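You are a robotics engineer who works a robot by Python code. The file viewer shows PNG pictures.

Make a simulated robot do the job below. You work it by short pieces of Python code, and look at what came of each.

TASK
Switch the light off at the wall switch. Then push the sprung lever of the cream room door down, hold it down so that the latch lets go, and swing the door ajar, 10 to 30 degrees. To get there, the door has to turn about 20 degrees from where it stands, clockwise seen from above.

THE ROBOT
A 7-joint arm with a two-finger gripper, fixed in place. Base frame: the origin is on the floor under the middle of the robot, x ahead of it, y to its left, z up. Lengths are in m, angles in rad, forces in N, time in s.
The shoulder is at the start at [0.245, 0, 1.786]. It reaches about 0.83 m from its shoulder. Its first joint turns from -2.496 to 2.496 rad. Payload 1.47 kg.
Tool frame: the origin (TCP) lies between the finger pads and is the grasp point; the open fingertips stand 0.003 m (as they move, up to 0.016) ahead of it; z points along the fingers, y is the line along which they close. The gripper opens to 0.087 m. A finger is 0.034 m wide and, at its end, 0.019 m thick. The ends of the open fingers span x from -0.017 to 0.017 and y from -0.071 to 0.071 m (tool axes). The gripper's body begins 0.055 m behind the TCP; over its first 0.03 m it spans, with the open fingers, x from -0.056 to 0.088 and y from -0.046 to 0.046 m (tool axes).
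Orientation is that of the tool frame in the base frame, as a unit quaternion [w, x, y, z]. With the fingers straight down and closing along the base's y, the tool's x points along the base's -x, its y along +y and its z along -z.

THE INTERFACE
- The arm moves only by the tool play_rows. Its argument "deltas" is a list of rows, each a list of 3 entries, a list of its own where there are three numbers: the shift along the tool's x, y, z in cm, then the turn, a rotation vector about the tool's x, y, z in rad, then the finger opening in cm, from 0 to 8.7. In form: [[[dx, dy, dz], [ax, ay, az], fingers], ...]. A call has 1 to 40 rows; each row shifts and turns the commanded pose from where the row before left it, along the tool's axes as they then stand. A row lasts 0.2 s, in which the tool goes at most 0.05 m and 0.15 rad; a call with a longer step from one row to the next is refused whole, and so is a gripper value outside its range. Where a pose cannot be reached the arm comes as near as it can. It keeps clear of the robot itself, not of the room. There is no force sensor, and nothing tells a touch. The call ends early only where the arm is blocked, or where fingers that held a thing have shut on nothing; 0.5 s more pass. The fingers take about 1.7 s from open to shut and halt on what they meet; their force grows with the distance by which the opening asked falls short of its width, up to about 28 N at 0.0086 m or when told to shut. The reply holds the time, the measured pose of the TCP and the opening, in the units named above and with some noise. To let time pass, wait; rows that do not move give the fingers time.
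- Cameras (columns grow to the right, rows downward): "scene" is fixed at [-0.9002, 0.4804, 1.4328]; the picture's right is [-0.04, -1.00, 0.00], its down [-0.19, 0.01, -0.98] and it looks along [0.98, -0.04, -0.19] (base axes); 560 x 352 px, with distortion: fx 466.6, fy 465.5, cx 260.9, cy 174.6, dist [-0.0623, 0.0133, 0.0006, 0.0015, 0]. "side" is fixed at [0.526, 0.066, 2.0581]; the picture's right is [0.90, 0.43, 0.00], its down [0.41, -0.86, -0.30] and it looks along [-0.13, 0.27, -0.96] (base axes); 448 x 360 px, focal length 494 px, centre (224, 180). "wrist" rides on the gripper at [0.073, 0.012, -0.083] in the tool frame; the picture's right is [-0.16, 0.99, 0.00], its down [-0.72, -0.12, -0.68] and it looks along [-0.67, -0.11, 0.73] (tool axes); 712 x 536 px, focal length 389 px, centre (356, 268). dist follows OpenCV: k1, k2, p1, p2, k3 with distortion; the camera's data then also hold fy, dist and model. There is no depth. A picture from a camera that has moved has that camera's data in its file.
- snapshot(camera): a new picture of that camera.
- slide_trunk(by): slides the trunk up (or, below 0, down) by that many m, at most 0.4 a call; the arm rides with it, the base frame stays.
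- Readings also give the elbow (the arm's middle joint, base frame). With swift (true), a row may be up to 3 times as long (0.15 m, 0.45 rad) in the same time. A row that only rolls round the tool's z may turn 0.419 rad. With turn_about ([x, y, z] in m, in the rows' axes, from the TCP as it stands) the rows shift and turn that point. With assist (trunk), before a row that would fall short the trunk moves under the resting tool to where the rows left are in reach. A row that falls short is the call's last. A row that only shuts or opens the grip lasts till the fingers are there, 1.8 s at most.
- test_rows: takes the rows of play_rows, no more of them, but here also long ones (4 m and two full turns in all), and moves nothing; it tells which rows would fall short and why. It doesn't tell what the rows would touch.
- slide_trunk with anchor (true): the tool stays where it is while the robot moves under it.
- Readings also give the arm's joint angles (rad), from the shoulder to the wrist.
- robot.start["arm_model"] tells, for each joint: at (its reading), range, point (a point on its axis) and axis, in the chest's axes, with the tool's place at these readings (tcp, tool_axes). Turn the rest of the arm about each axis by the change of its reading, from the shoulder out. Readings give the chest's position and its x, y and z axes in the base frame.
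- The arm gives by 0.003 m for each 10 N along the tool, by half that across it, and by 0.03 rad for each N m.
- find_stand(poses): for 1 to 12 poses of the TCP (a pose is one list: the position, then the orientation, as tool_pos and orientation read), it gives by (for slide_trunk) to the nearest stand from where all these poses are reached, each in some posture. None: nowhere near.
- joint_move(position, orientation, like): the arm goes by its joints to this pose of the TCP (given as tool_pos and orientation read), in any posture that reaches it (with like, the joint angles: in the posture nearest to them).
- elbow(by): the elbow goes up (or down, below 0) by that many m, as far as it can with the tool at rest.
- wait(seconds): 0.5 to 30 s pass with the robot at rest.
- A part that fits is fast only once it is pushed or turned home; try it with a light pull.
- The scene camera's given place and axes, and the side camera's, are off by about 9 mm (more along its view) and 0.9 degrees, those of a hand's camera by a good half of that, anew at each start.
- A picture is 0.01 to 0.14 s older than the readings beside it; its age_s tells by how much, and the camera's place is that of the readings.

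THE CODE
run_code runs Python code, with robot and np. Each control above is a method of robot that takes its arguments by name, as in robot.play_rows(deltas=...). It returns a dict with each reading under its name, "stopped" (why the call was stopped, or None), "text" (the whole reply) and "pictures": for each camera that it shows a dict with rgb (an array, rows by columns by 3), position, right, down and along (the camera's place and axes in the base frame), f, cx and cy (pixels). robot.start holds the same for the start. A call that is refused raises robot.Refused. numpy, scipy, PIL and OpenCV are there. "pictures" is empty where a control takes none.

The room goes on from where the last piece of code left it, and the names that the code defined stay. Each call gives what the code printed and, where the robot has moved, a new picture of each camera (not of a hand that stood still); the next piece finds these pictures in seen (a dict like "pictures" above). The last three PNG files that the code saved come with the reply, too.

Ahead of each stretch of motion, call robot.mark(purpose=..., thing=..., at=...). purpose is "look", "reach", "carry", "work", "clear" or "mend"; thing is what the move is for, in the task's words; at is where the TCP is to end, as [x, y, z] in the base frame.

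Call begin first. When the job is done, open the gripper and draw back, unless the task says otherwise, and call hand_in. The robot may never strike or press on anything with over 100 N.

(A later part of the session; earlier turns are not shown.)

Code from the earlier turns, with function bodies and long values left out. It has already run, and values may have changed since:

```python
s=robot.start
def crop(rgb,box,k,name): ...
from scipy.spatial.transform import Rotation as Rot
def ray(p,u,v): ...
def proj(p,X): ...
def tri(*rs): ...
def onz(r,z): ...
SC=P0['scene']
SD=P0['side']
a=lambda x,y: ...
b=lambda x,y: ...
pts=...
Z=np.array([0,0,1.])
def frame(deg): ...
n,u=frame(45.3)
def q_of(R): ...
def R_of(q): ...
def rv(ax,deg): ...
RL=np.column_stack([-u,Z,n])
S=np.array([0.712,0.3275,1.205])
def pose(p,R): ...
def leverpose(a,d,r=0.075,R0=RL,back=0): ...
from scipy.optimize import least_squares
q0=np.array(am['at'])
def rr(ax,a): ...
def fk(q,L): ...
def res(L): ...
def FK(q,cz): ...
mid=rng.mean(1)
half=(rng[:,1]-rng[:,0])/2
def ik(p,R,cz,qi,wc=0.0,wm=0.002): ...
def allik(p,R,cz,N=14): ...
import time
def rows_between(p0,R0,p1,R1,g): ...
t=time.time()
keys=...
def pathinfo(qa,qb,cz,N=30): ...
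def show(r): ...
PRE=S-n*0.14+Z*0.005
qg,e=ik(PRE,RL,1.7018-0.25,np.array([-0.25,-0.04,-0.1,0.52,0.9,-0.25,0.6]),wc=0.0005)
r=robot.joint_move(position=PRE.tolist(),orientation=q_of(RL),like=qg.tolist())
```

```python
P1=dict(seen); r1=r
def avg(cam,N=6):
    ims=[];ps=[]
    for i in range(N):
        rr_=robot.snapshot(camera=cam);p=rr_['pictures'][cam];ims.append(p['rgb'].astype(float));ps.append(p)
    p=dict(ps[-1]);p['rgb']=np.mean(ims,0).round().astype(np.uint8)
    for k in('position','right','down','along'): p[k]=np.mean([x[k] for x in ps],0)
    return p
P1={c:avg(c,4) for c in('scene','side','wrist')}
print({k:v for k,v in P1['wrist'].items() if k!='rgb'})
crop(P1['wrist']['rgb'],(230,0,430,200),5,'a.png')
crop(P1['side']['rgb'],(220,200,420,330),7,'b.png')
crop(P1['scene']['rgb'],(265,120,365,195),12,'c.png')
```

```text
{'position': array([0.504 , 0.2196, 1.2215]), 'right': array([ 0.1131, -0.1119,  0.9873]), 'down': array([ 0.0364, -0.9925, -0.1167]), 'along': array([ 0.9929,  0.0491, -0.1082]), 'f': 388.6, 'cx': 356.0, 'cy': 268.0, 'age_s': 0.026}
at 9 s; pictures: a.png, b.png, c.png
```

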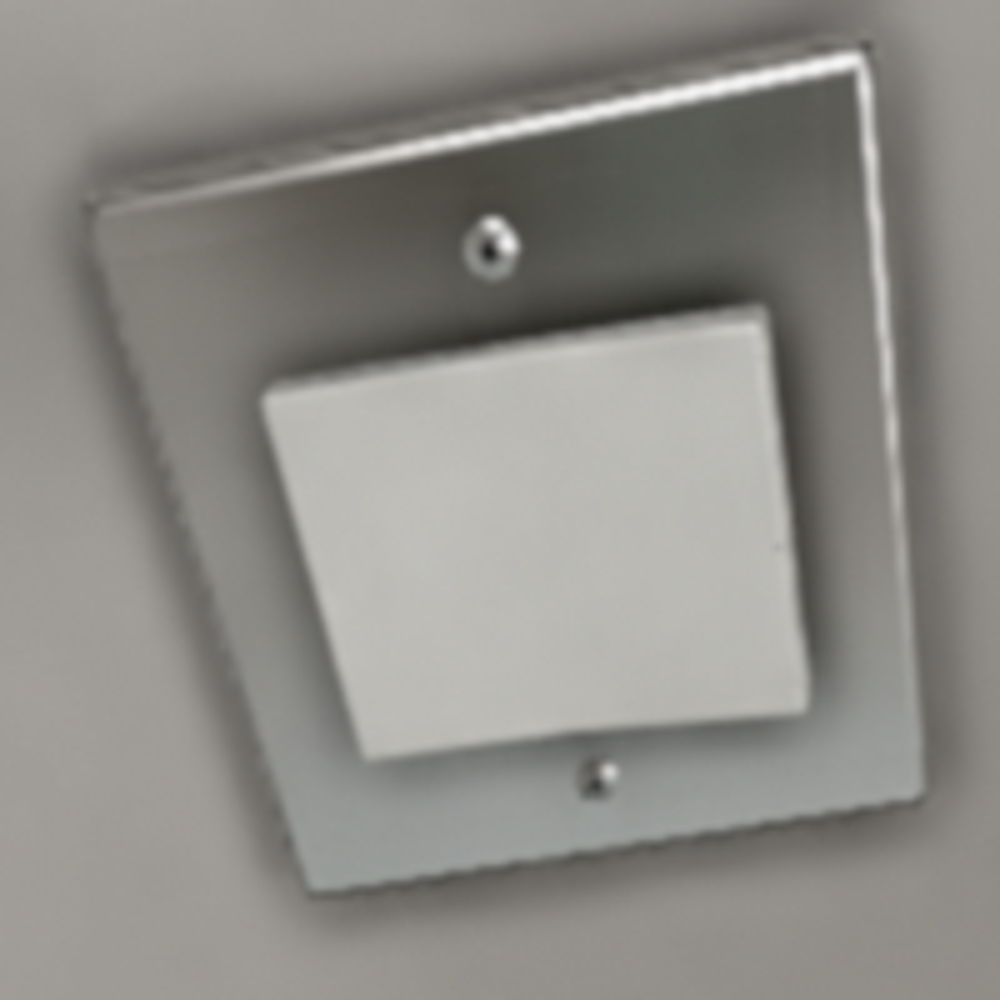

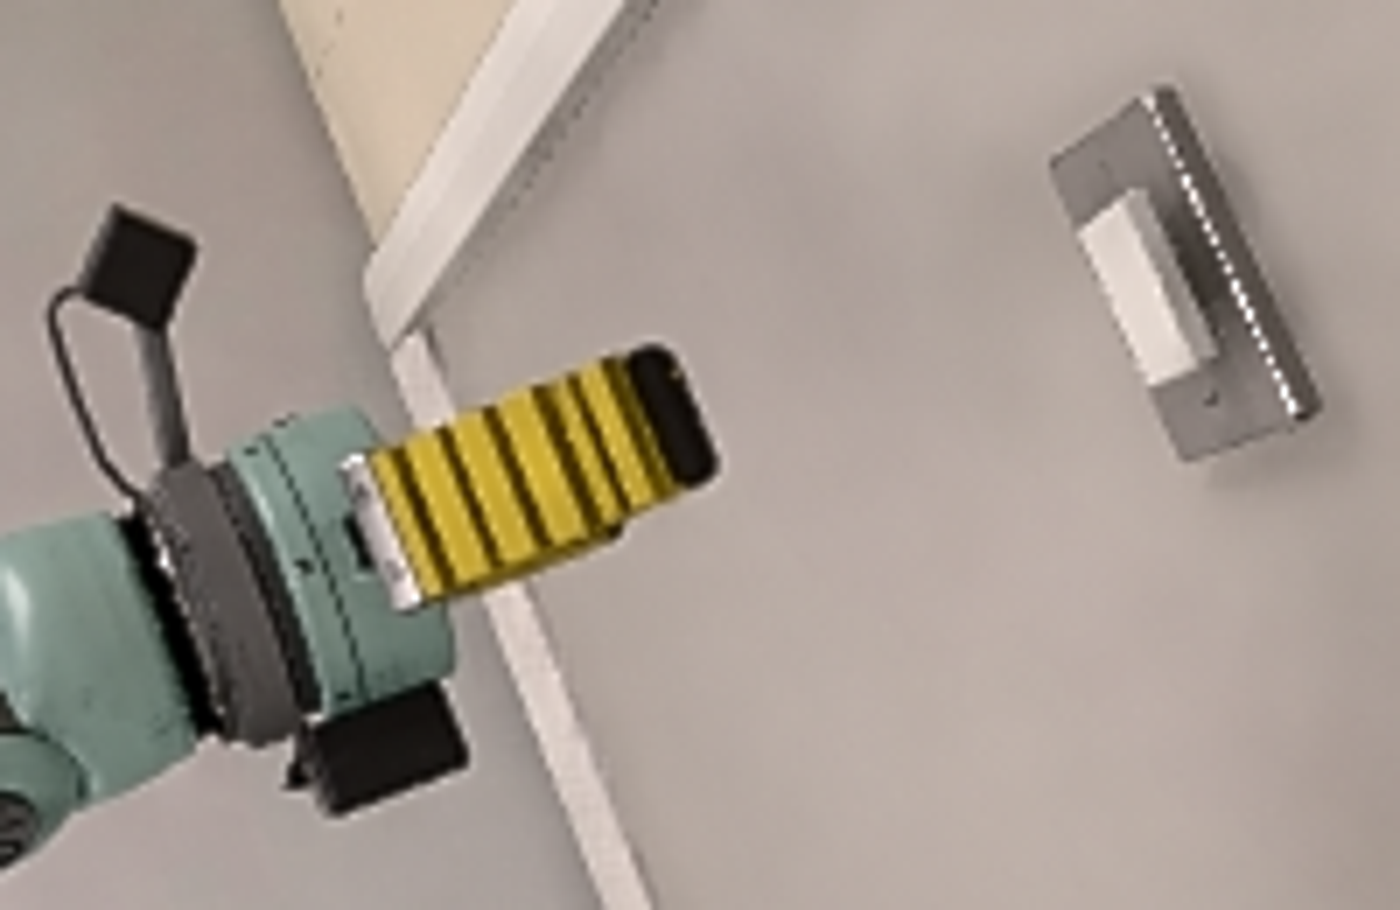

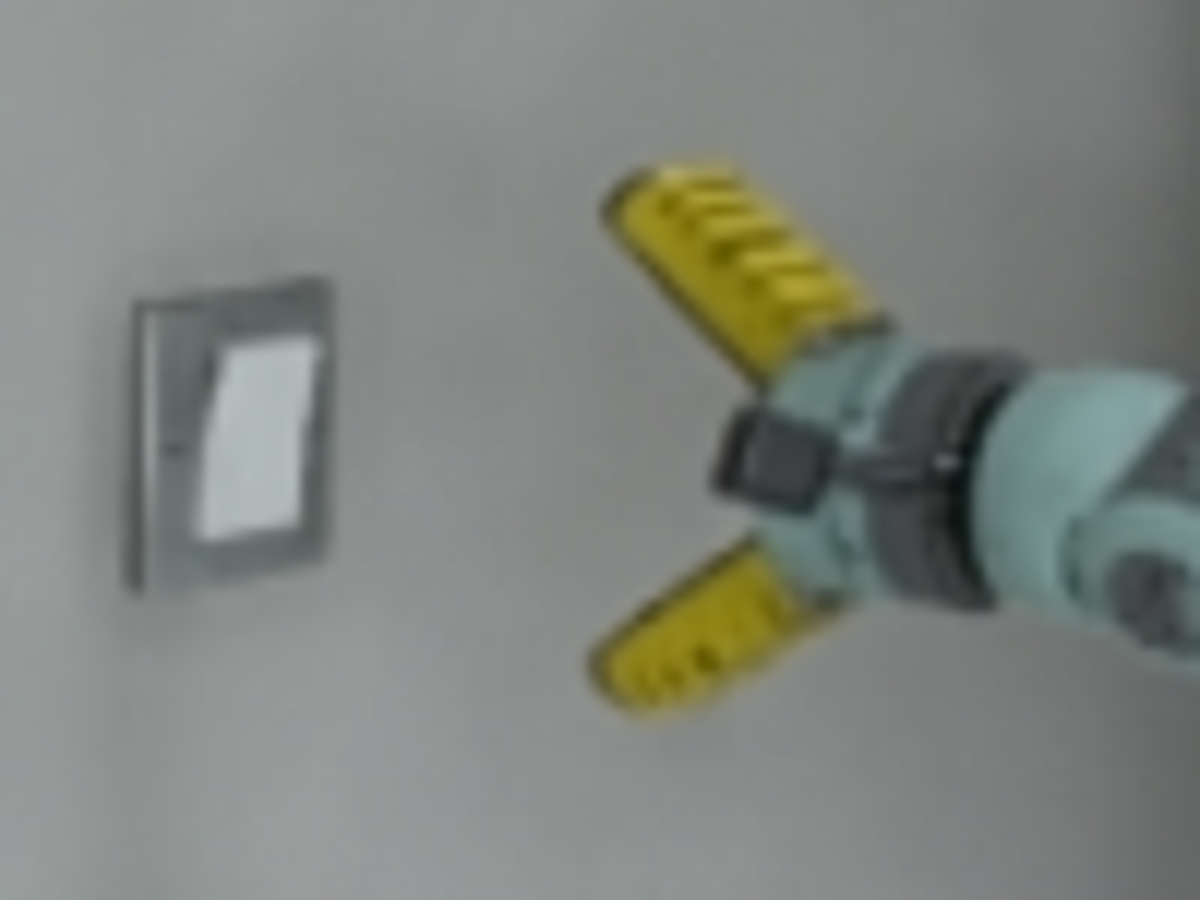

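```python
def px(box,k): return lambda x,y:np.array([box[0]+(x+.5)/k-.5,box[1]+(y+.5)/k-.5])
def corr(p,c):
    A=np.column_stack([p['right'],p['down'],p['along']]);B=A@Rot.from_rotvec(c[3:]).as_matrix()
    o=dict(p);o['position']=p['position']+A@c[:3];o['right'],o['down'],o['along']=B.T;return o
def tp(r): return np.array(r['tool_pos']),R_of(r['orientation'])
T0=tp(s);T1=tp(r1)
OBS=[] # cam,pic,name,uv,sigma,toolpose
def add(cam,pic,f,d,sg,T=None):
    for k,v in d.items(): OBS.append((cam,pic,k,f(*v),sg,T))
add('wrist',P1['wrist'],px((230,0),5),{'sTL':(865,58),'sBL':(95,215),'sTR':(925,798),'sBR':(311,893),'rTL':(765,320),'rBL':(262,400),'rTR':(808,711),'rBR':(366,759),'scL':(492,247),'scR':(598,778)},0.8)
add('side',SD,px((220,200),7),{'sTL':(1147,95),'sBL':(1050,163),'sTR':(1300,422),'sBR':(1187,463),'rTL':(1124,197),'rBL':(1079,232),'rTR':(1200,366),'rBR':(1152,387),'scL':(1105,166),'scR':(1212,398)},0.5)
add('scene',SC,px((265,120),12),{'sTL':(150,303),'sBL':(145,595),'sTR':(333,278),'sBR':(326,560),'rTL':(228,347),'rBL':(197,541),'rTR':(319,336),'rBR':(299,526),'scL':(177,449)},0.5)
for k,(aa,bb) in pts.items():
    if k.startswith(('lever','plate','key')):
        add('scene',SC,px((180,120),7),{k:aa},0.7);add('side',SD,px((240,60),5),{k:bb},0.7)
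# tool marks
add('side',SD,px((220,200),7),{'t_up_p':(665,347),'t_up_m':(720,470),'t_cam':(140,266)},0.8,T1)
add('scene',SC,px((265,120),12),{'t_up_p':(603,207),'t_lo_p':(590,668),'t_cam':(775,462)},0.8,T1)
add('wrist',P1['wrist'],px((0,0),1),{'t_up_p':(615,178),'t_lo_p':(152,243)},6,T1)
TPRI={'t_up_p':([0.015,0.057,0.003],[.002,.004,.001]),'t_up_m':([-0.015,0.057,0.003],[.002,.004,.001]),'t_lo_p':([0.015,-0.057,0.003],[.002,.004,.001]),'t_cam':([0.082,0.013,-0.093],[.006,.005,.006])}
CAMS=['scene','side','wrist'];CS={'scene':[.006,.006,.012,.01,.01,.01],'side':[.006,.006,.012,.01,.01,.01],'wrist':[.003,.003,.005,.006,.006,.006]}
LM={};CC={c:np.zeros(6) for c in CAMS}
def BA(extra=None,verbose=True):
    names=sorted({o[2] for o in OBS})
    for k in names:
        if k not in LM: LM[k]=np.array(TPRI[k][0]) if k in TPRI else tri(*[ray(o[1],*o[3]) for o in OBS if o[2]==k])[0]
    def un(x): return {c:x[6*i:6*i+6] for i,c in enumerate(CAMS)},{k:x[18+3*i:21+3*i] for i,k in enumerate(names)}
    def f(x):
        C,L=un(x);out=[];cache={}
        for cam,pic,k,uv,sg,T in OBS:
            if id(pic) not in cache: cache[id(pic)]=corr(pic,C[cam])
            X=L[k] if T is None else T[0]+T[1]@L[k]
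            out.append((proj(cache[id(pic)],X)-uv)/sg)
        for c in CAMS: out.append(C[c]/CS[c])
        for k in TPRI:
            if k in L: out.append((L[k]-TPRI[k][0])/TPRI[k][1])
        out.append([(L['t_up_p'][1]+L['t_lo_p'][1])/.001])
        for a_,b_ in(('sTL','sBL'),('sTR','sBR'),('plate TR','plate BR')): out.append((L[a_]-L[b_])[:2]/.0005)
        for a_,b_ in(('sTL','sTR'),('sBL','sBR'),('rTL','rTR'),('rBL','rBR'),('scL','scR')): out.append((L[a_]-L[b_])[2:]/.0005)
        if extra: out+=extra(C,L)
        return np.concatenate(out)
    so=least_squares(f,np.concatenate([CC[c] for c in CAMS]+[LM[k] for k in names]),x_scale=0.01)
    C,L=un(so.x);CC.update(C);LM.update(L);sd=np.sqrt(np.diag(np.linalg.inv(so.jac.T@so.jac)));Cs,Ls=un(sd)
    if verbose:
        print('rms',np.sqrt(np.mean(so.fun**2)),[(OBS[i][0],OBS[i][2],so.fun[2*i:2*i+2].round(1)) for i in range(len(OBS)) if np.abs(so.fun[2*i:2*i+2]).max()>2])
        for c in CAMS: print(c,C[c])
        for k in names: print(k,L[k],'n,u',(L[k]@n).round(4),(L[k]@u).round(4),'sd',Ls[k])
BA()
```

```text
rms 0.473471295801651 []
scene [ 0.0014 -0.0014  0.0074  0.0041  0.0059 -0.0098]
side [-0.0023  0.0004  0.0032 -0.0063  0.0076  0.0007]
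wrist [-0.004   0.0005 -0.0056 -0.0003 -0.0071  0.006 ]
key [0.5125 0.5422 0.9638] n,u 0.7459 -0.0172 sd [0.0033 0.003  0.0035]
lever bend [0.4762 0.5071 1.0186] n,u 0.6954 -0.0183 sd [0.0031 0.0028 0.0032]
lever tip [0.3951 0.5895 1.0157] n,u 0.6969 -0.1338 sd [0.0037 0.0032 0.0034]
plate BR [0.5283 0.5305 0.9298] n,u 0.7486 0.0024 sd [0.0029 0.0027 0.0036]
plate TL [0.5001 0.5575 1.0792] n,u 0.7481 -0.0366 sd [0.0031 0.0029 0.0031]
plate TR [0.5283 0.5304 1.0787] n,u 0.7487 0.0024 sd [0.0029 0.0027 0.003 ]
rBL [0.7034 0.3387 1.1655] n,u 0.7355 0.2618 sd [0.002  0.0016 0.0014]
rBR [0.7345 0.3083 1.1656] n,u 0.7358 0.3052 sd [0.0021 0.0015 0.0014]
rTL [0.6987 0.3343 1.2215] n,u 0.7291 0.2615 sd [0.0019 0.0015 0.0013]
rTR [0.7298 0.3036 1.2214] n,u 0.7291 0.3052 sd [0.002  0.0014 0.0013]
sBL [0.6928 0.356  1.1522] n,u 0.7403 0.242 sd [0.0018 0.0016 0.0015]
sBR [0.7524 0.2978 1.1522] n,u 0.7409 0.3253 sd [0.0021 0.0014 0.0015]
sTL [0.6927 0.356  1.2349] n,u 0.7403 0.2419 sd [0.0018 0.0016 0.0013]
sTR [0.7524 0.2977 1.2351] n,u 0.7408 0.3254 sd [0.0021 0.0014 0.0013]
scL [0.698  0.3476 1.1938] n,u 0.738 0.2516 sd [0.0019 0.0016 0.0013]
scR [0.7423 0.3041 1.1938] n,u 0.7383 0.3137 sd [0.0021 0.0015 0.0014]
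t_cam [ 0.08    0.0117 -0.0973] n,u 0.0646 0.0486 sd [0.002  0.0024 0.0018]
t_lo_p [ 0.015  -0.0637  0.0028] n,u -0.0347 0.0554 sd [0.0016 0.0013 0.001 ]
t_up_m [-0.0151  0.0596  0.0037] n,u 0.0317 -0.0526 sd [0.0015 0.0036 0.0009]
t_up_p [0.0148 0.0638 0.0029] n,u 0.0558 -0.0344 sd [0.0014 0.0013 0.0009]
at 9 s; pictures: none, as the robot has not moved
```

```python
CMD=[PRE.copy(),RL.copy()]
def mkrows(poses,start=None):
    p,R=start or CMD;rows=[]
    for p2,R2,g in poses:
        rows.append(rows_between(p,R,p2,R2,float(g)));p,R=p2,R2
    return rows
def play(poses,**k):
    r=robot.play_rows(deltas=mkrows(poses),**k);CMD[0],CMD[1]=poses[-1][0].copy(),poses[-1][1].copy()
    show(r);p,R=tp(r);print('stopped',r['stopped'],'err',p-CMD[0],Rot.from_matrix(CMD[1].T@R).as_rotvec(),'n,u',p@n,p@u);return r
def ease(N): t=np.arange(1,N+1)/N;return (1-np.cos(np.pi*t))/2
W=lambda a,b,c:n*a+u*b+Z*c
NEAR=W(0.693,0.2834,1.219)
N=9;poses=[(PRE+(NEAR-PRE)*e,RL,max(0,8.7*(1-(i+1)/8))) for i,e in enumerate(ease(N))]
print(robot.test_rows(deltas=mkrows(poses+[(W(0.725,0.2834,1.219),RL,0)]))['text'])
robot.mark(purpose='reach',thing='wall switch',at=NEAR.tolist())
r2=play(poses)
P2={c:avg(c,4) for c in('scene','side','wrist')}
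crop(P2['wrist']['rgb'],(190,20,470,300),4,'a.png')
crop(P2['side']['rgb'],(320,200,420,290),12,'b.png')
crop(P2['scene']['rgb'],(265,120,365,195),12,'c.png')
```

```text
every row is in reach
time_s: 10.8
tool_pos: [0.6887, 0.2929, 1.22]
orientation: [0.268, 0.269, 0.653, 0.656]
gripper_width: 0.0
joint angles: [-0.951, 0.063, 0.471, 0.363, 0.433, -0.044, 2.065]
elbow: [0.4364, 0.0256, 1.2025]
joints allow a turn about the tool's z of: [2.967, -6.283]
trunk travel left (down, up): [-0.826, 0.414]
chest position: [-0.0005, 0.0001, 1.4518]
chest axes: [[1.0, 0.0, 0.0], [0.0, 1.0, 0.0001], [0.0, -0.0001, 1.0]]
stopped None err [-0.0002 -0.0003  0.001 ] [-0.0034  0.0016  0.0029] n,u 0.6926210977229935 0.28350328920313334
at 11 s; pictures: scene, wrist, side, a.png, b.png, c.png
```

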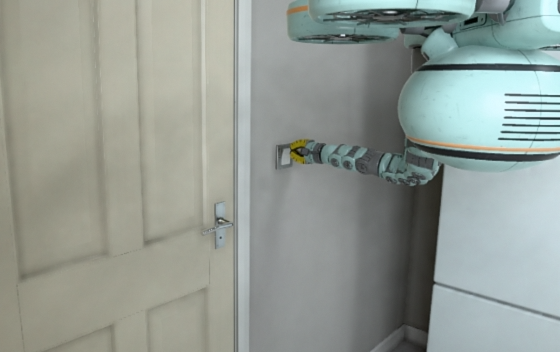

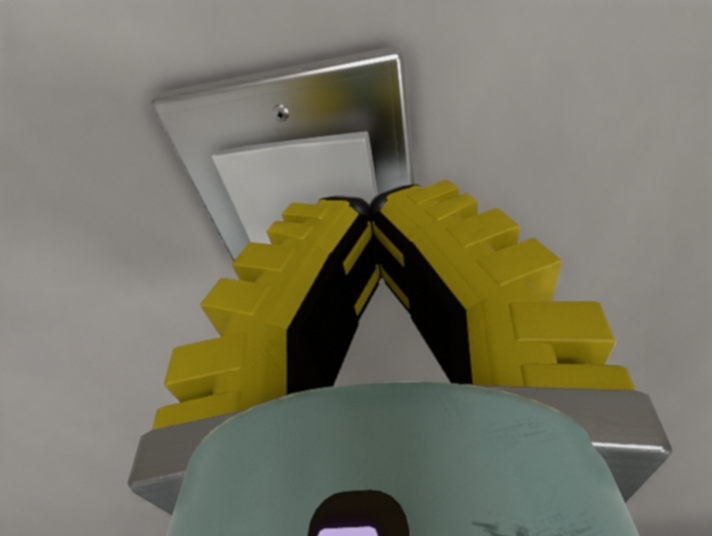

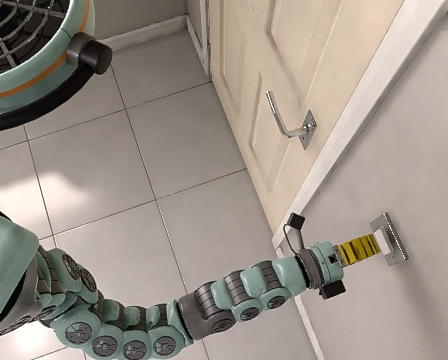

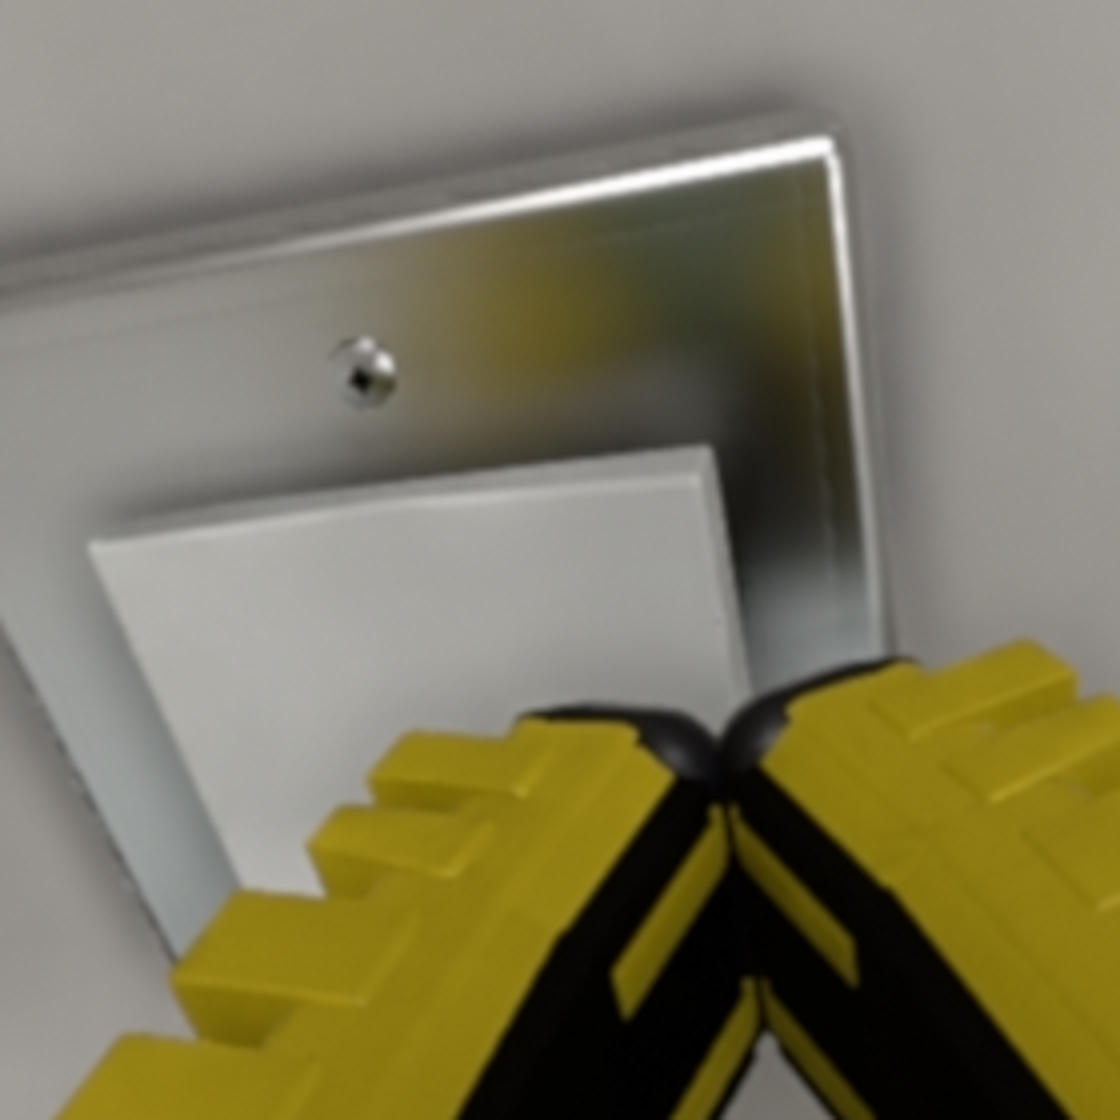

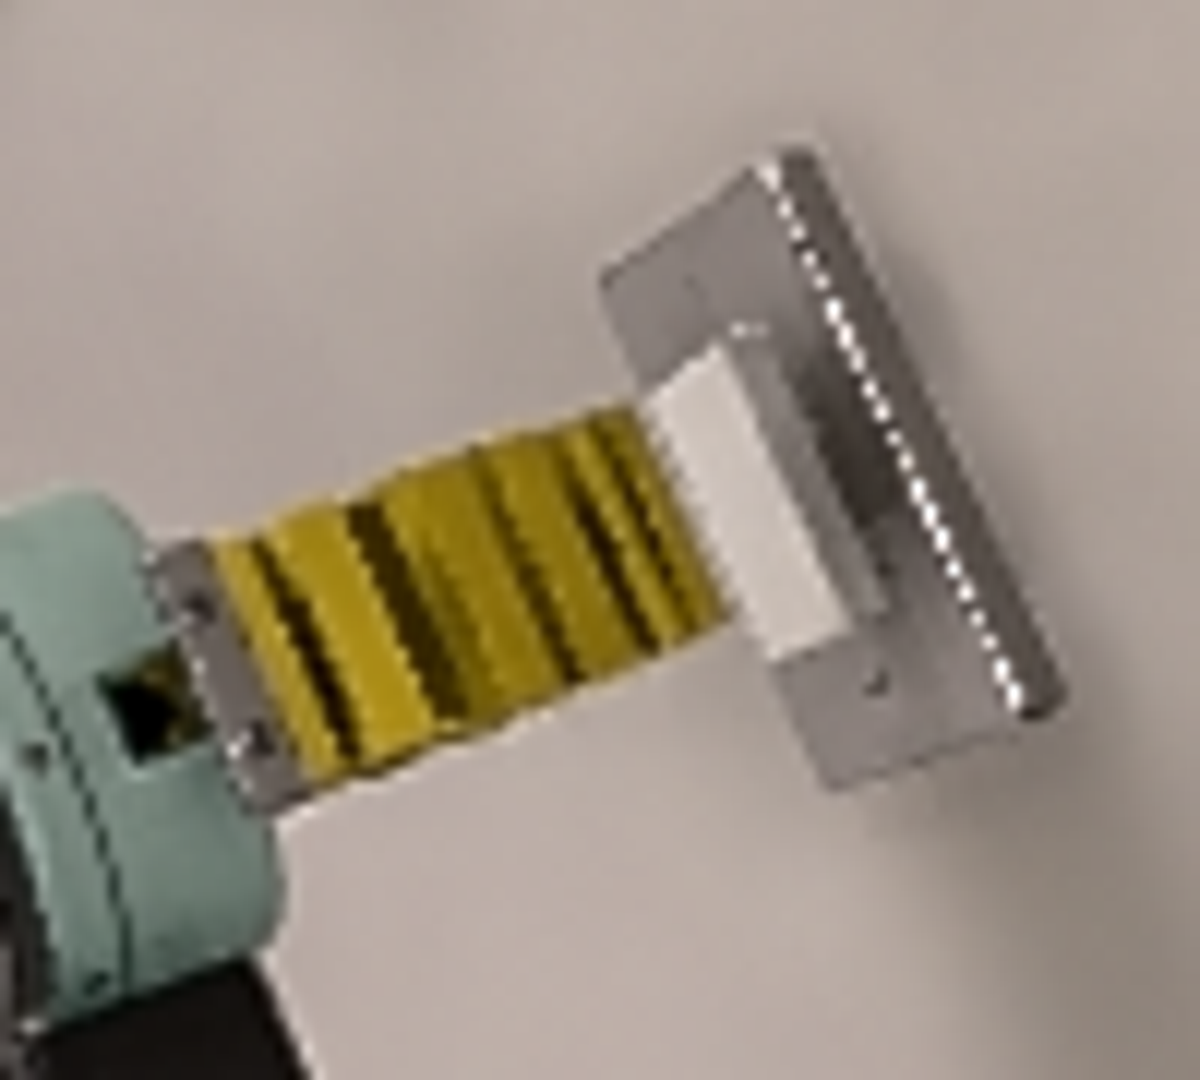

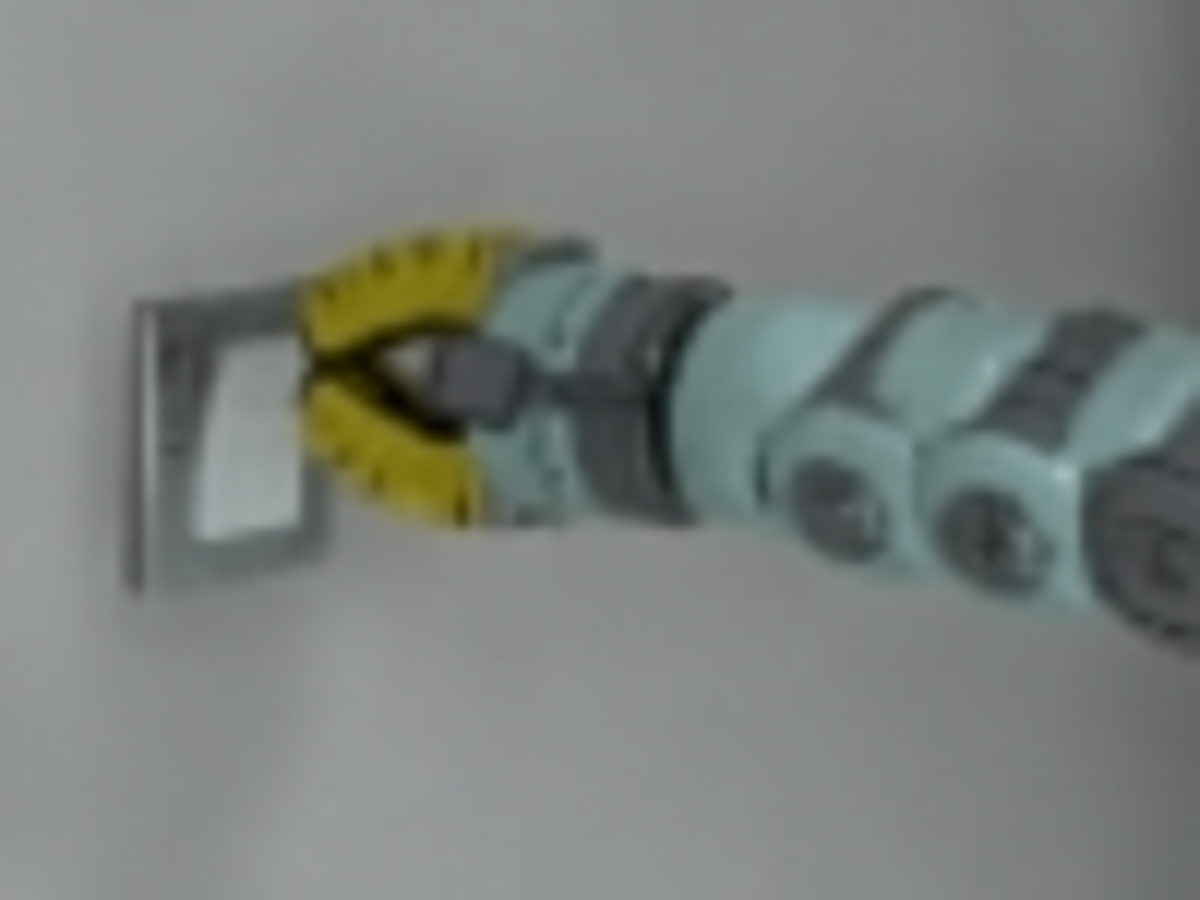

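```python
T2=tp(r2)
add('wrist',P2['wrist'],px((190,20),4),{'sTL':(834,143),'rTL':(703,481),'rBL':(89,547),'scL':(363,374)},1.2)
add('wrist',P2['wrist'],px((0,0),1),{'sBL':(154,102)},1.5)
TPRI['t_sh_p']=([0.015,0.02,0.012],[.002,.003,.006]);TPRI['t_sh_m']=([-0.015,0.02,0.012],[.002,.003,.006])
add('side',SD,px((320,200),12),{'t_sh_p':(638,405),'t_sh_m':(735,612)},0.6,T2)
add('wrist',P2['wrist'],px((190,20),4),{'t_sh_p':(905,660)},3,T2)
add('scene',SC,px((265,120),12),{'t_sh_p':(298,295),'t_cam':(478,380)},0.8,T2)
BA()
```

```text
rms 0.49375469146837686 []
scene [ 0.0009 -0.0012  0.0062  0.0045  0.006  -0.0082]
side [-0.003   0.0006  0.0007 -0.0057  0.0082  0.0014]
wrist [-0.0037  0.0004 -0.0069 -0.0032 -0.0059  0.0065]
key [0.5125 0.5428 0.9643] n,u 0.7463 -0.0175 sd [0.003  0.0027 0.0034]
lever bend [0.4761 0.5076 1.0191] n,u 0.6957 -0.0186 sd [0.0028 0.0025 0.0031]
lever tip [0.3949 0.5902 1.0164] n,u 0.6973 -0.1344 sd [0.0033 0.0029 0.0033]
plate BR [0.5284 0.531  0.9303] n,u 0.7491 0.0021 sd [0.0026 0.0024 0.0035]
plate TL [0.5002 0.558  1.0798] n,u 0.7485 -0.037 sd [0.0028 0.0026 0.003 ]
plate TR [0.5284 0.531  1.0793] n,u 0.7491 0.0021 sd [0.0026 0.0024 0.0029]
rBL [0.7039 0.3389 1.166 ] n,u 0.736 0.262 sd [0.0016 0.0012 0.0013]
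rBR [0.7348 0.3081 1.166 ] n,u 0.7359 0.3056 sd [0.0017 0.0012 0.0013]
rTL [0.6988 0.334  1.222 ] n,u 0.729 0.2618 sd [0.0015 0.0012 0.0011]
rTR [0.7302 0.3033 1.222 ] n,u 0.7292 0.3056 sd [0.0016 0.0012 0.0011]
sBL [0.6931 0.3562 1.1527] n,u 0.7407 0.2421 sd [0.0014 0.0012 0.0013]
sBR [0.7528 0.2975 1.1526] n,u 0.7409 0.3258 sd [0.0016 0.0012 0.0013]
sTL [0.6929 0.3563 1.2356] n,u 0.7406 0.2419 sd [0.0014 0.0012 0.0011]
sTR [0.7527 0.2974 1.2358] n,u 0.7409 0.3259 sd [0.0016 0.0012 0.0011]
scL [0.6983 0.3475 1.1944] n,u 0.7382 0.2519 sd [0.0015 0.0012 0.0012]
scR [0.7427 0.3039 1.1944] n,u 0.7384 0.3141 sd [0.0017 0.0012 0.0012]
t_cam [ 0.08    0.0122 -0.0976] n,u 0.0649 0.0483 sd [0.0018 0.002  0.0017]
t_lo_p [ 0.0149 -0.0641  0.0029] n,u -0.0351 0.0557 sd [0.0016 0.0012 0.0009]
t_sh_m [-0.0152  0.0202  0.0144] n,u 0.0037 -0.025 sd [0.0012 0.003  0.0018]
t_sh_p [0.0153 0.0162 0.0151] n,u 0.0223 -0.0005 sd [0.0011 0.0013 0.0015]
t_up_m [-0.0153  0.0595  0.0037] n,u 0.0315 -0.0527 sd [0.0013 0.0036 0.0009]
t_up_p [0.0148 0.0644 0.0027] n,u 0.0562 -0.0348 sd [0.0012 0.0012 0.0009]
at 11 s; pictures: none, as the robot has not moved
```

```python
PRESS=W(0.7215,0.2836,1.219)
robot.mark(purpose='work',thing='wall switch',at=PRESS.tolist())
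r3=play([(W(a_,0.2836,1.219),RL,0) for a_ in(0.699,0.707,0.713,0.7165,0.7195,0.7215)])
P3={c:avg(c,4) for c in('scene','side','wrist')}
for c in P3: print(c,P2[c]['rgb'].mean(),P3[c]['rgb'].mean())
crop(P3['wrist']['rgb'],(100,40,470,320),3,'a.png')
```

```text
time_s: 12.5
tool_pos: [0.7064, 0.3118, 1.2191]
orientation: [0.267, 0.269, 0.655, 0.653]
gripper_width: 0.0
joint angles: [-1.215, 0.073, 0.56, 0.274, 0.546, -0.002, 2.1]
elbow: [0.446, 0.0469, 1.2212]
joints allow a turn about the tool's z of: [3.142, -6.283]
trunk travel left (down, up): [-0.826, 0.414]
chest position: [-0.0007, -0.0002, 1.4518]
chest axes: [[1.0, 0.0, -0.0005], [0.0, 1.0, -0.0006], [0.0005, 0.0006, 1.0]]
stopped None err [-0.0027 -0.0016  0.0001] [0.0037 0.0023 0.0015] n,u 0.718505294018939 0.28279028000756673
scene 150.47167884199135 124.55637006222943
side 146.48282076719576 107.41431258267195
wrist 125.01073896668343 100.97601092151602
at 12 s; pictures: scene, wrist, side, a.png
```

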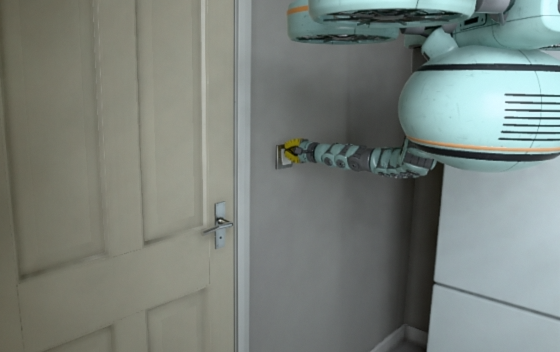

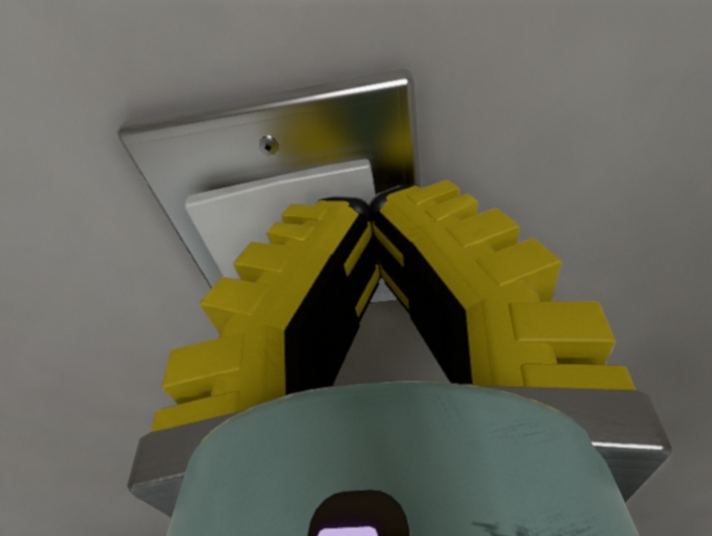

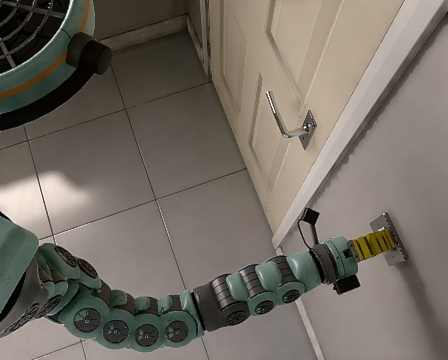

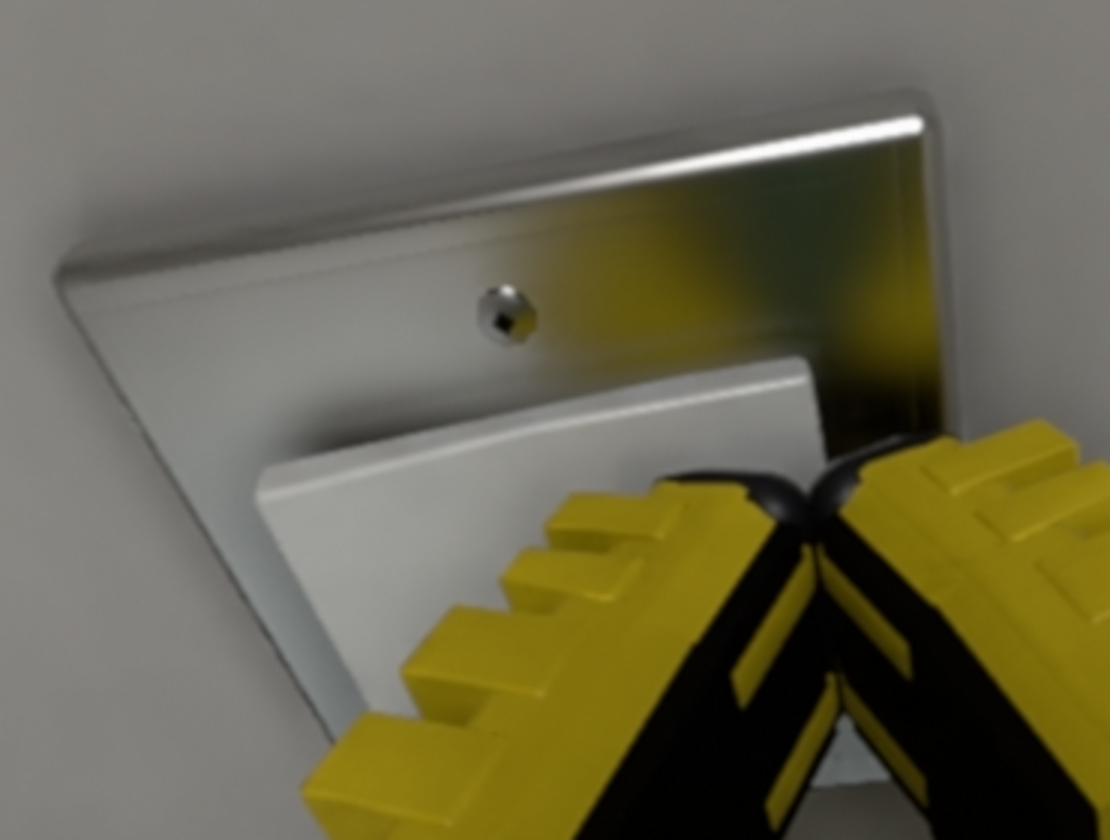

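```python
crop(P2['side']['rgb'],(0,0,240,150),6,'a.png')
crop(P2['scene']['rgb'],(270,0,560,180),5,'b.png')
crop(P2['side']['rgb'],(175,0,255,100),11,'c.png')
```

```text
at 12 s; pictures: a.png, b.png, c.png
```

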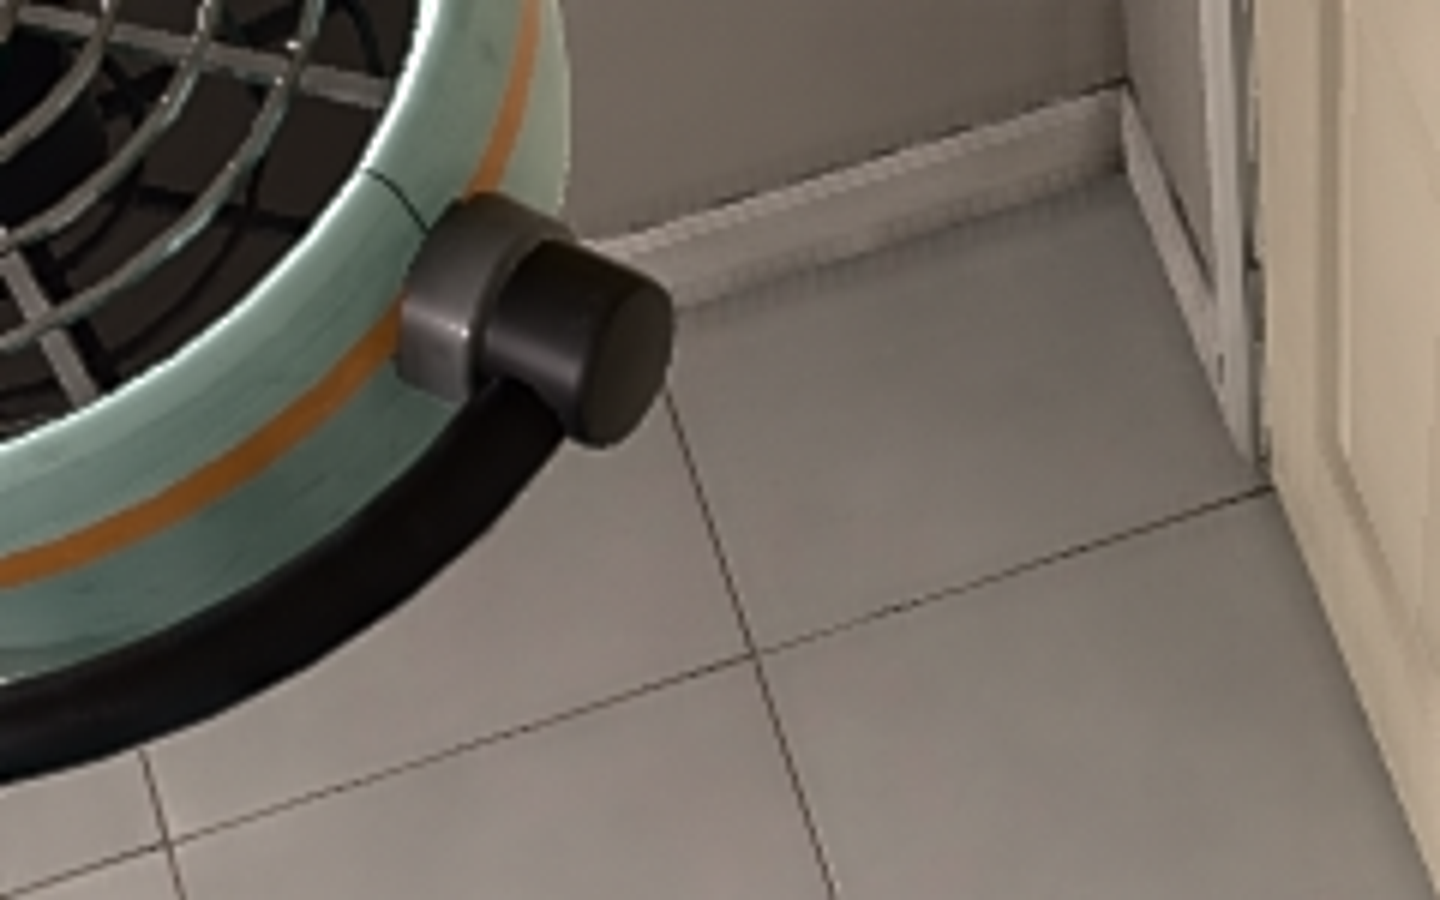

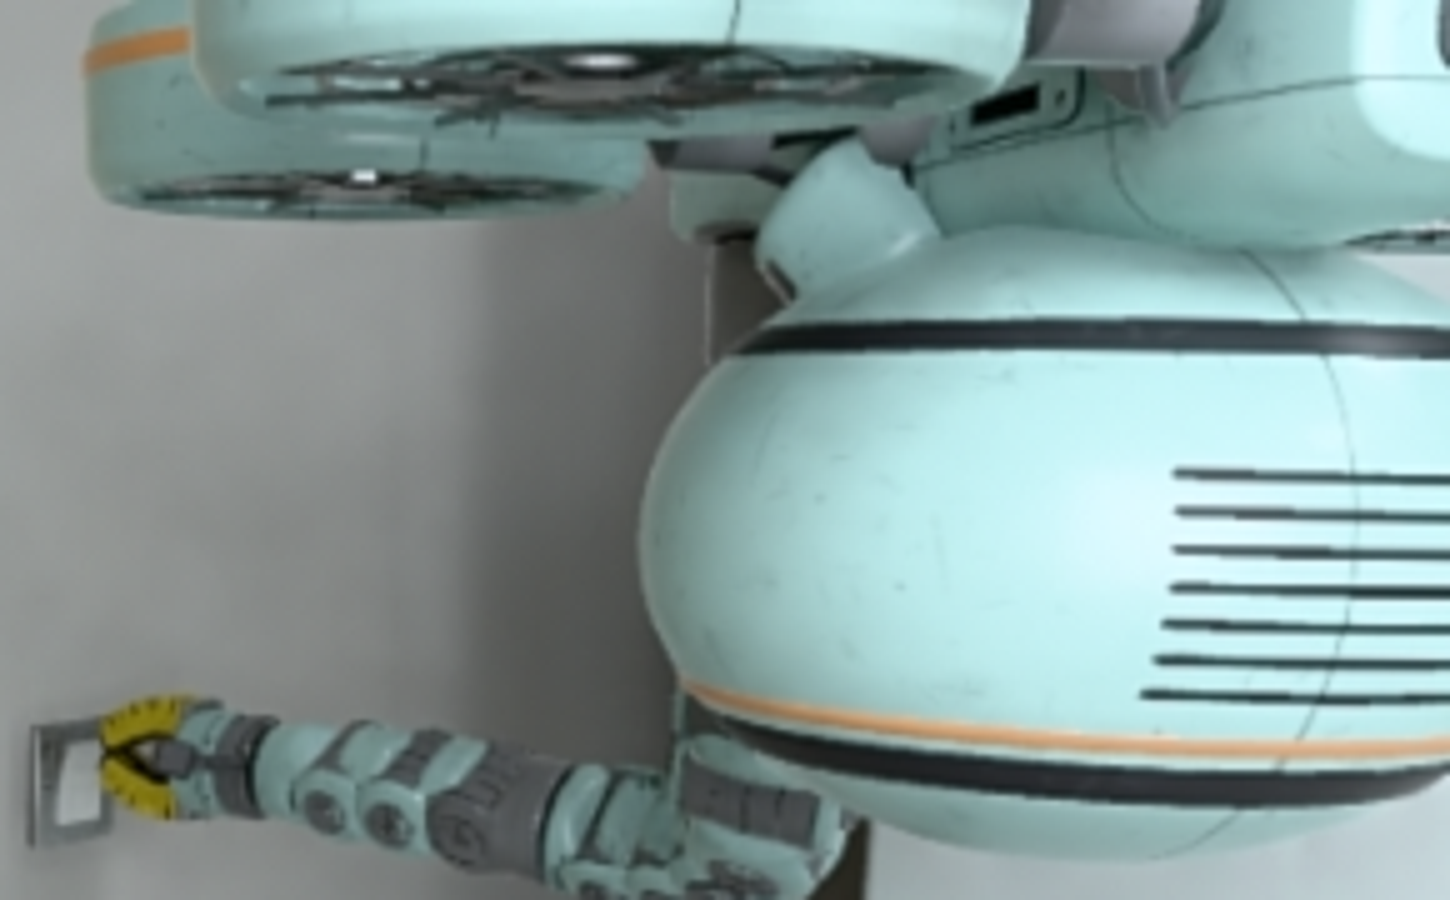

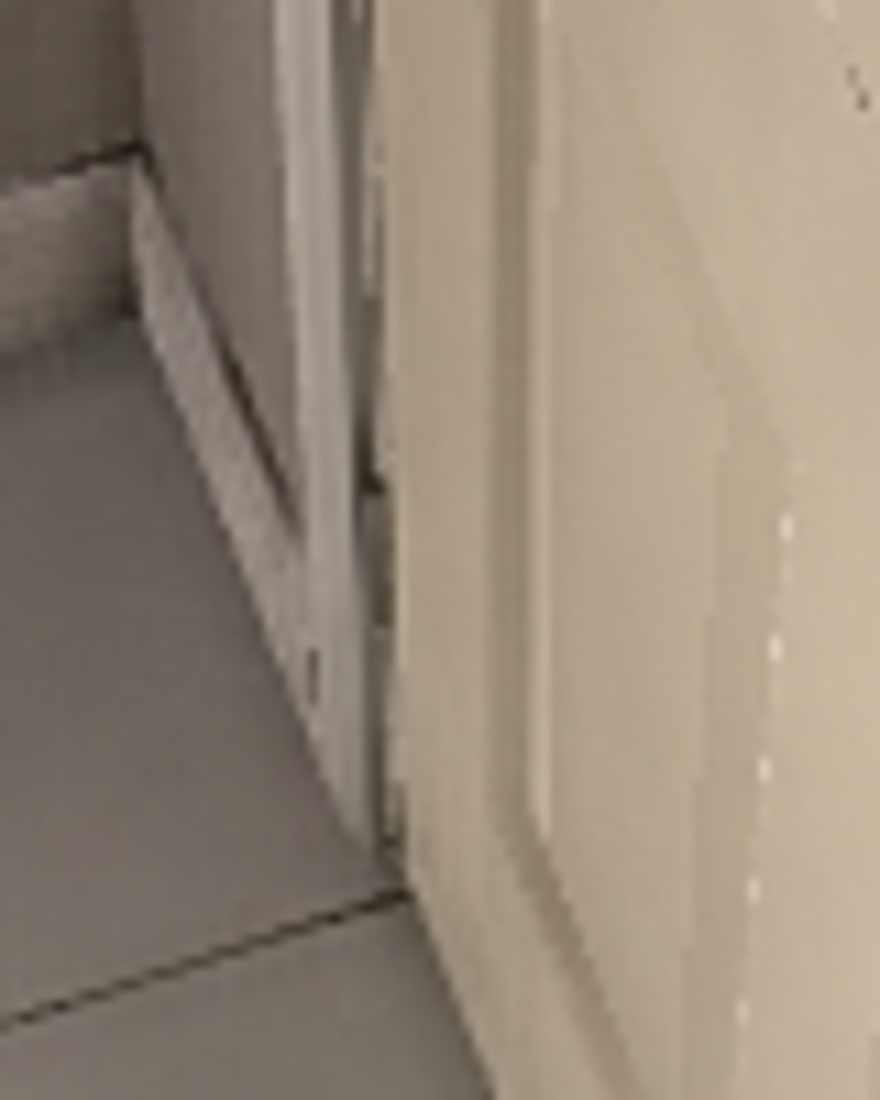

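```python
cS,cD=corr(SC,CC['scene']),corr(SD,CC['side'])
fa=px((0,0),6);fb=px((270,0),5);fc=px((175,0),11)
stripe=[fa(*x) for x in[(0,572),(150,515),(290,425),(380,345),(487,175),(520,80),(530,5)]]
def f(x):
    cx,cy,z,r_,zb=x;out=[np.linalg.norm(onz(ray(cD,*p),z)[:2]-[cx,cy])-r_ for p in stripe]
    o,d=ray(cS,*fb(85,66));dh=d[:2]/np.linalg.norm(d[:2]);v=np.array([cx,cy])-o[:2]
    out+=[abs(dh[0]*v[1]-dh[1]*v[0])-r_,o[2]+d[2]*(v@dh)/np.linalg.norm(d[:2])-z]
    o,d=ray(cS,*fb(366,177));out+=list(np.cross(np.array([cx,cy,zb])-o,d))
    return out
so=least_squares(f,[.2,.25,1.6,.12,1.55]);print(so.x,np.abs(so.fun).max());RING=so.x
print('rear hub',onz(ray(cS,*fb(607,60)),RING[4]))
KN=[onz(ray(cD,*fa(*p)),RING[2]) for p in[(665,295),(600,448),(420,590),(200,725),(0,785)]];print(np.array(KN))
def onn(r,c): o,d=r;return o+d*(c-o@n)/(d@n)
for p in[(403,860),(398,560),(388,300),(378,20),(378,560)]:
    X=onn(ray(cD,*fc(*p)),0.751);print('hinge edge',X,X@u)
for p in[fc(403,865),fc(492,1098),(247,169),(272,235),fc(368,850)]:
    X=onz(ray(cD,*p),0.005);print('floor',X,X@n,X@u)
f3=px((0,0),3)
for p in[(52,852),(625,700),(628,855),(330,770),(430,745),(702,700),(712,700),(750,700)]:
    X=onn(ray(cS,*f3(*p)),0.751);print('scene',p,X,X@u)
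```

```text
[0.133  0.2624 1.5907 0.1206 1.5448] 0.0008702074838464746
rear hub [-0.1897  0.2593  1.5448]
[[0.2932 0.2736 1.5907]
 [0.2978 0.242  1.5907]
 [0.2834 0.2047 1.5907]
 [0.2627 0.1668 1.5907]
 [0.2382 0.1428 1.5907]]
hinge edge [0.0052 1.0514 0.009 ] -0.7357973025430422
hinge edge [0.0103 1.0464 0.2528] -0.7287194524239324
hinge edge [0.0093 1.0474 0.4177] -0.7301076437968596
hinge edge [0.009  1.0477 0.5702] -0.7305700457273745
hinge edge [-0.0077  1.0642  0.214 ] -0.7539775667926025
floor [0.0052 1.0512 0.005 ] 0.7508864569832889 -0.7356868733366815
floor [0.0855 0.9703 0.005 ] 0.749818386834748 -0.6217463133144258
floor [0.3391 0.7212 0.005 ] 0.7511408658887395 -0.2662864939531019
floor [0.5554 0.5016 0.005 ] 0.74723676443796 0.041960751585992495
floor [-0.0111  1.0512  0.005 ] 0.7393600030950405 -0.7472652982162831
scene (52, 852) [0.0796 0.9778 1.0005] -0.6312233590085718
scene (625, 700) [0.4811 0.5805 0.9893] -0.06638181770436052
scene (628, 855) [0.4817 0.5799 0.819 ] -0.06554906573361223
scene (330, 770) [0.2437 0.8154 1.0035] -0.40034188843113244
scene (430, 745) [0.315  0.7448 1.0005] -0.2999764757872031
scene (702, 700) [0.5593 0.5031 0.9638] 0.04362189600069421
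scene (712, 700) [0.5701 0.4924 0.9603] 0.05885621887432216
scene (750, 700) [0.6128 0.4501 0.9464] 0.11894167681667497
at 12 s; pictures: none, as the robot has not moved
```

```python
H=W(0.743,-0.748,0);PIV=W(0.6965,-0.0175,1.018)
def bez(P,t):
    P=[np.array(x) for x in P]
    while len(P)>1: P=[P[i]*(1-t)+P[i+1]*t for i in range(len(P)-1)]
    return P[0]
for sl in(0.2,0.25,0.3):
    end=W(0.60,-0.097,1.018+sl)
    path=[(bez([PRESS,W(0.57,0.2836,1.219),W(0.60,0.1,1.018+sl),end],e),RL,0) for e in ease(14)]
    ch=[leverpose(0,0,.08,back=-.004)]+[leverpose(a_,0,.08,back=-.004) for a_ in(15,30,45)]+[leverpose(45,d_,.08,back=-.004) for d_ in(5,10,15,20)]+[leverpose(20,20,.08),leverpose(0,20,.08),leverpose(0,20,.08,back=.04),leverpose(0,20,.08,back=.08),leverpose(0,20,.08,back=.11)]
    full=path+[(p+Z*sl,R,0) for p,R in ch]
    print(sl,len(full),robot.test_rows(deltas=mkrows(full))['text'])
    q=np.array(r3['joint angles'])
    for i,(p,R,g) in enumerate(full):
        q,e=ik(p,R,1.4518,q,wc=0.001,wm=0.003)
        if i in(6,13,14,17,21,23,25,26): print('   ',i+1,q.round(2),round(e,4))
```

```text
0.2 27 every row is in reach
    7 [-0.78 -0.05 -0.13  0.56  0.1  -0.18  1.22] 0.0
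    14 [-1.58  0.13 -0.14  0.37 -1.58 -0.29  2.75] 0.0001
    15 [-1.52  0.24 -0.01  0.23 -1.48 -0.25  3.  ] 0.0029
    18 [-1.49  0.23  0.    0.17 -1.77 -0.24  2.62] 0.0001
    22 [-1.82  0.21 -0.23  0.18 -1.92 -0.57  2.51] 0.0001
    24 [-2.22  0.23  0.02  0.25 -1.56 -0.59  3.  ] 0.0077
    26 [-2.43  0.24  0.02  0.24 -1.57 -0.65  3.  ] 0.0163
    27 [-2.46  0.25 -0.01  0.23 -1.61 -0.67  3.  ] 0.0218
0.25 27 every row is in reach
    7 [-0.8  -0.04 -0.12  0.59  0.03 -0.22  1.31] 0.0001
    14 [-1.54  0.14 -0.23  0.41 -1.55 -0.28  2.48] 0.0
    15 [-1.4   0.25 -0.1   0.28 -1.41 -0.25  2.72] 0.0001
    18 [-1.41  0.22 -0.06  0.25 -1.54 -0.23  2.2 ] 0.0
    22 [-1.82  0.19 -0.27  0.25 -2.02 -0.55  2.29] 0.0
    24 [-1.9   0.24 -0.23  0.26 -1.95 -0.56  2.9 ] 0.0001
    26 [-2.05  0.27 -0.25  0.21 -1.97 -0.64  2.98] 0.0001
    27 [-2.19  0.29 -0.2   0.2  -1.88 -0.67  3.  ] 0.0002
0.3 27 would fall short: row 27 (row 27: the arm would meet the robot's body; short by 0.01 m and 0.0 rad; another posture of the arm reaches the last pose; with assist the robot looks for a place from which the rows are in reach)
    7 [-0.82 -0.03 -0.09  0.61 -0.02 -0.26  1.4 ] 0.0001
    14 [-1.53  0.17 -0.28  0.44 -1.49 -0.29  2.23] 0.0
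    15 [-1.34  0.27 -0.17  0.31 -1.32 -0.27  2.46] 0.0
    18 [-1.31  0.22 -0.14  0.3  -1.41 -0.23  1.86] 0.0
    22 [-1.84  0.2  -0.29  0.3  -2.07 -0.54  2.09] 0.0
    24 [-1.9   0.26 -0.25  0.29 -1.99 -0.55  2.73] 0.0001
    26 [-2.04  0.29 -0.27  0.24 -2.05 -0.63  2.8 ] 0.0001
    27 [-2.11  0.31 -0.27  0.22 -2.03 -0.67  2.84] 0.0001
at 12 s; pictures: scene, wrist, side
```

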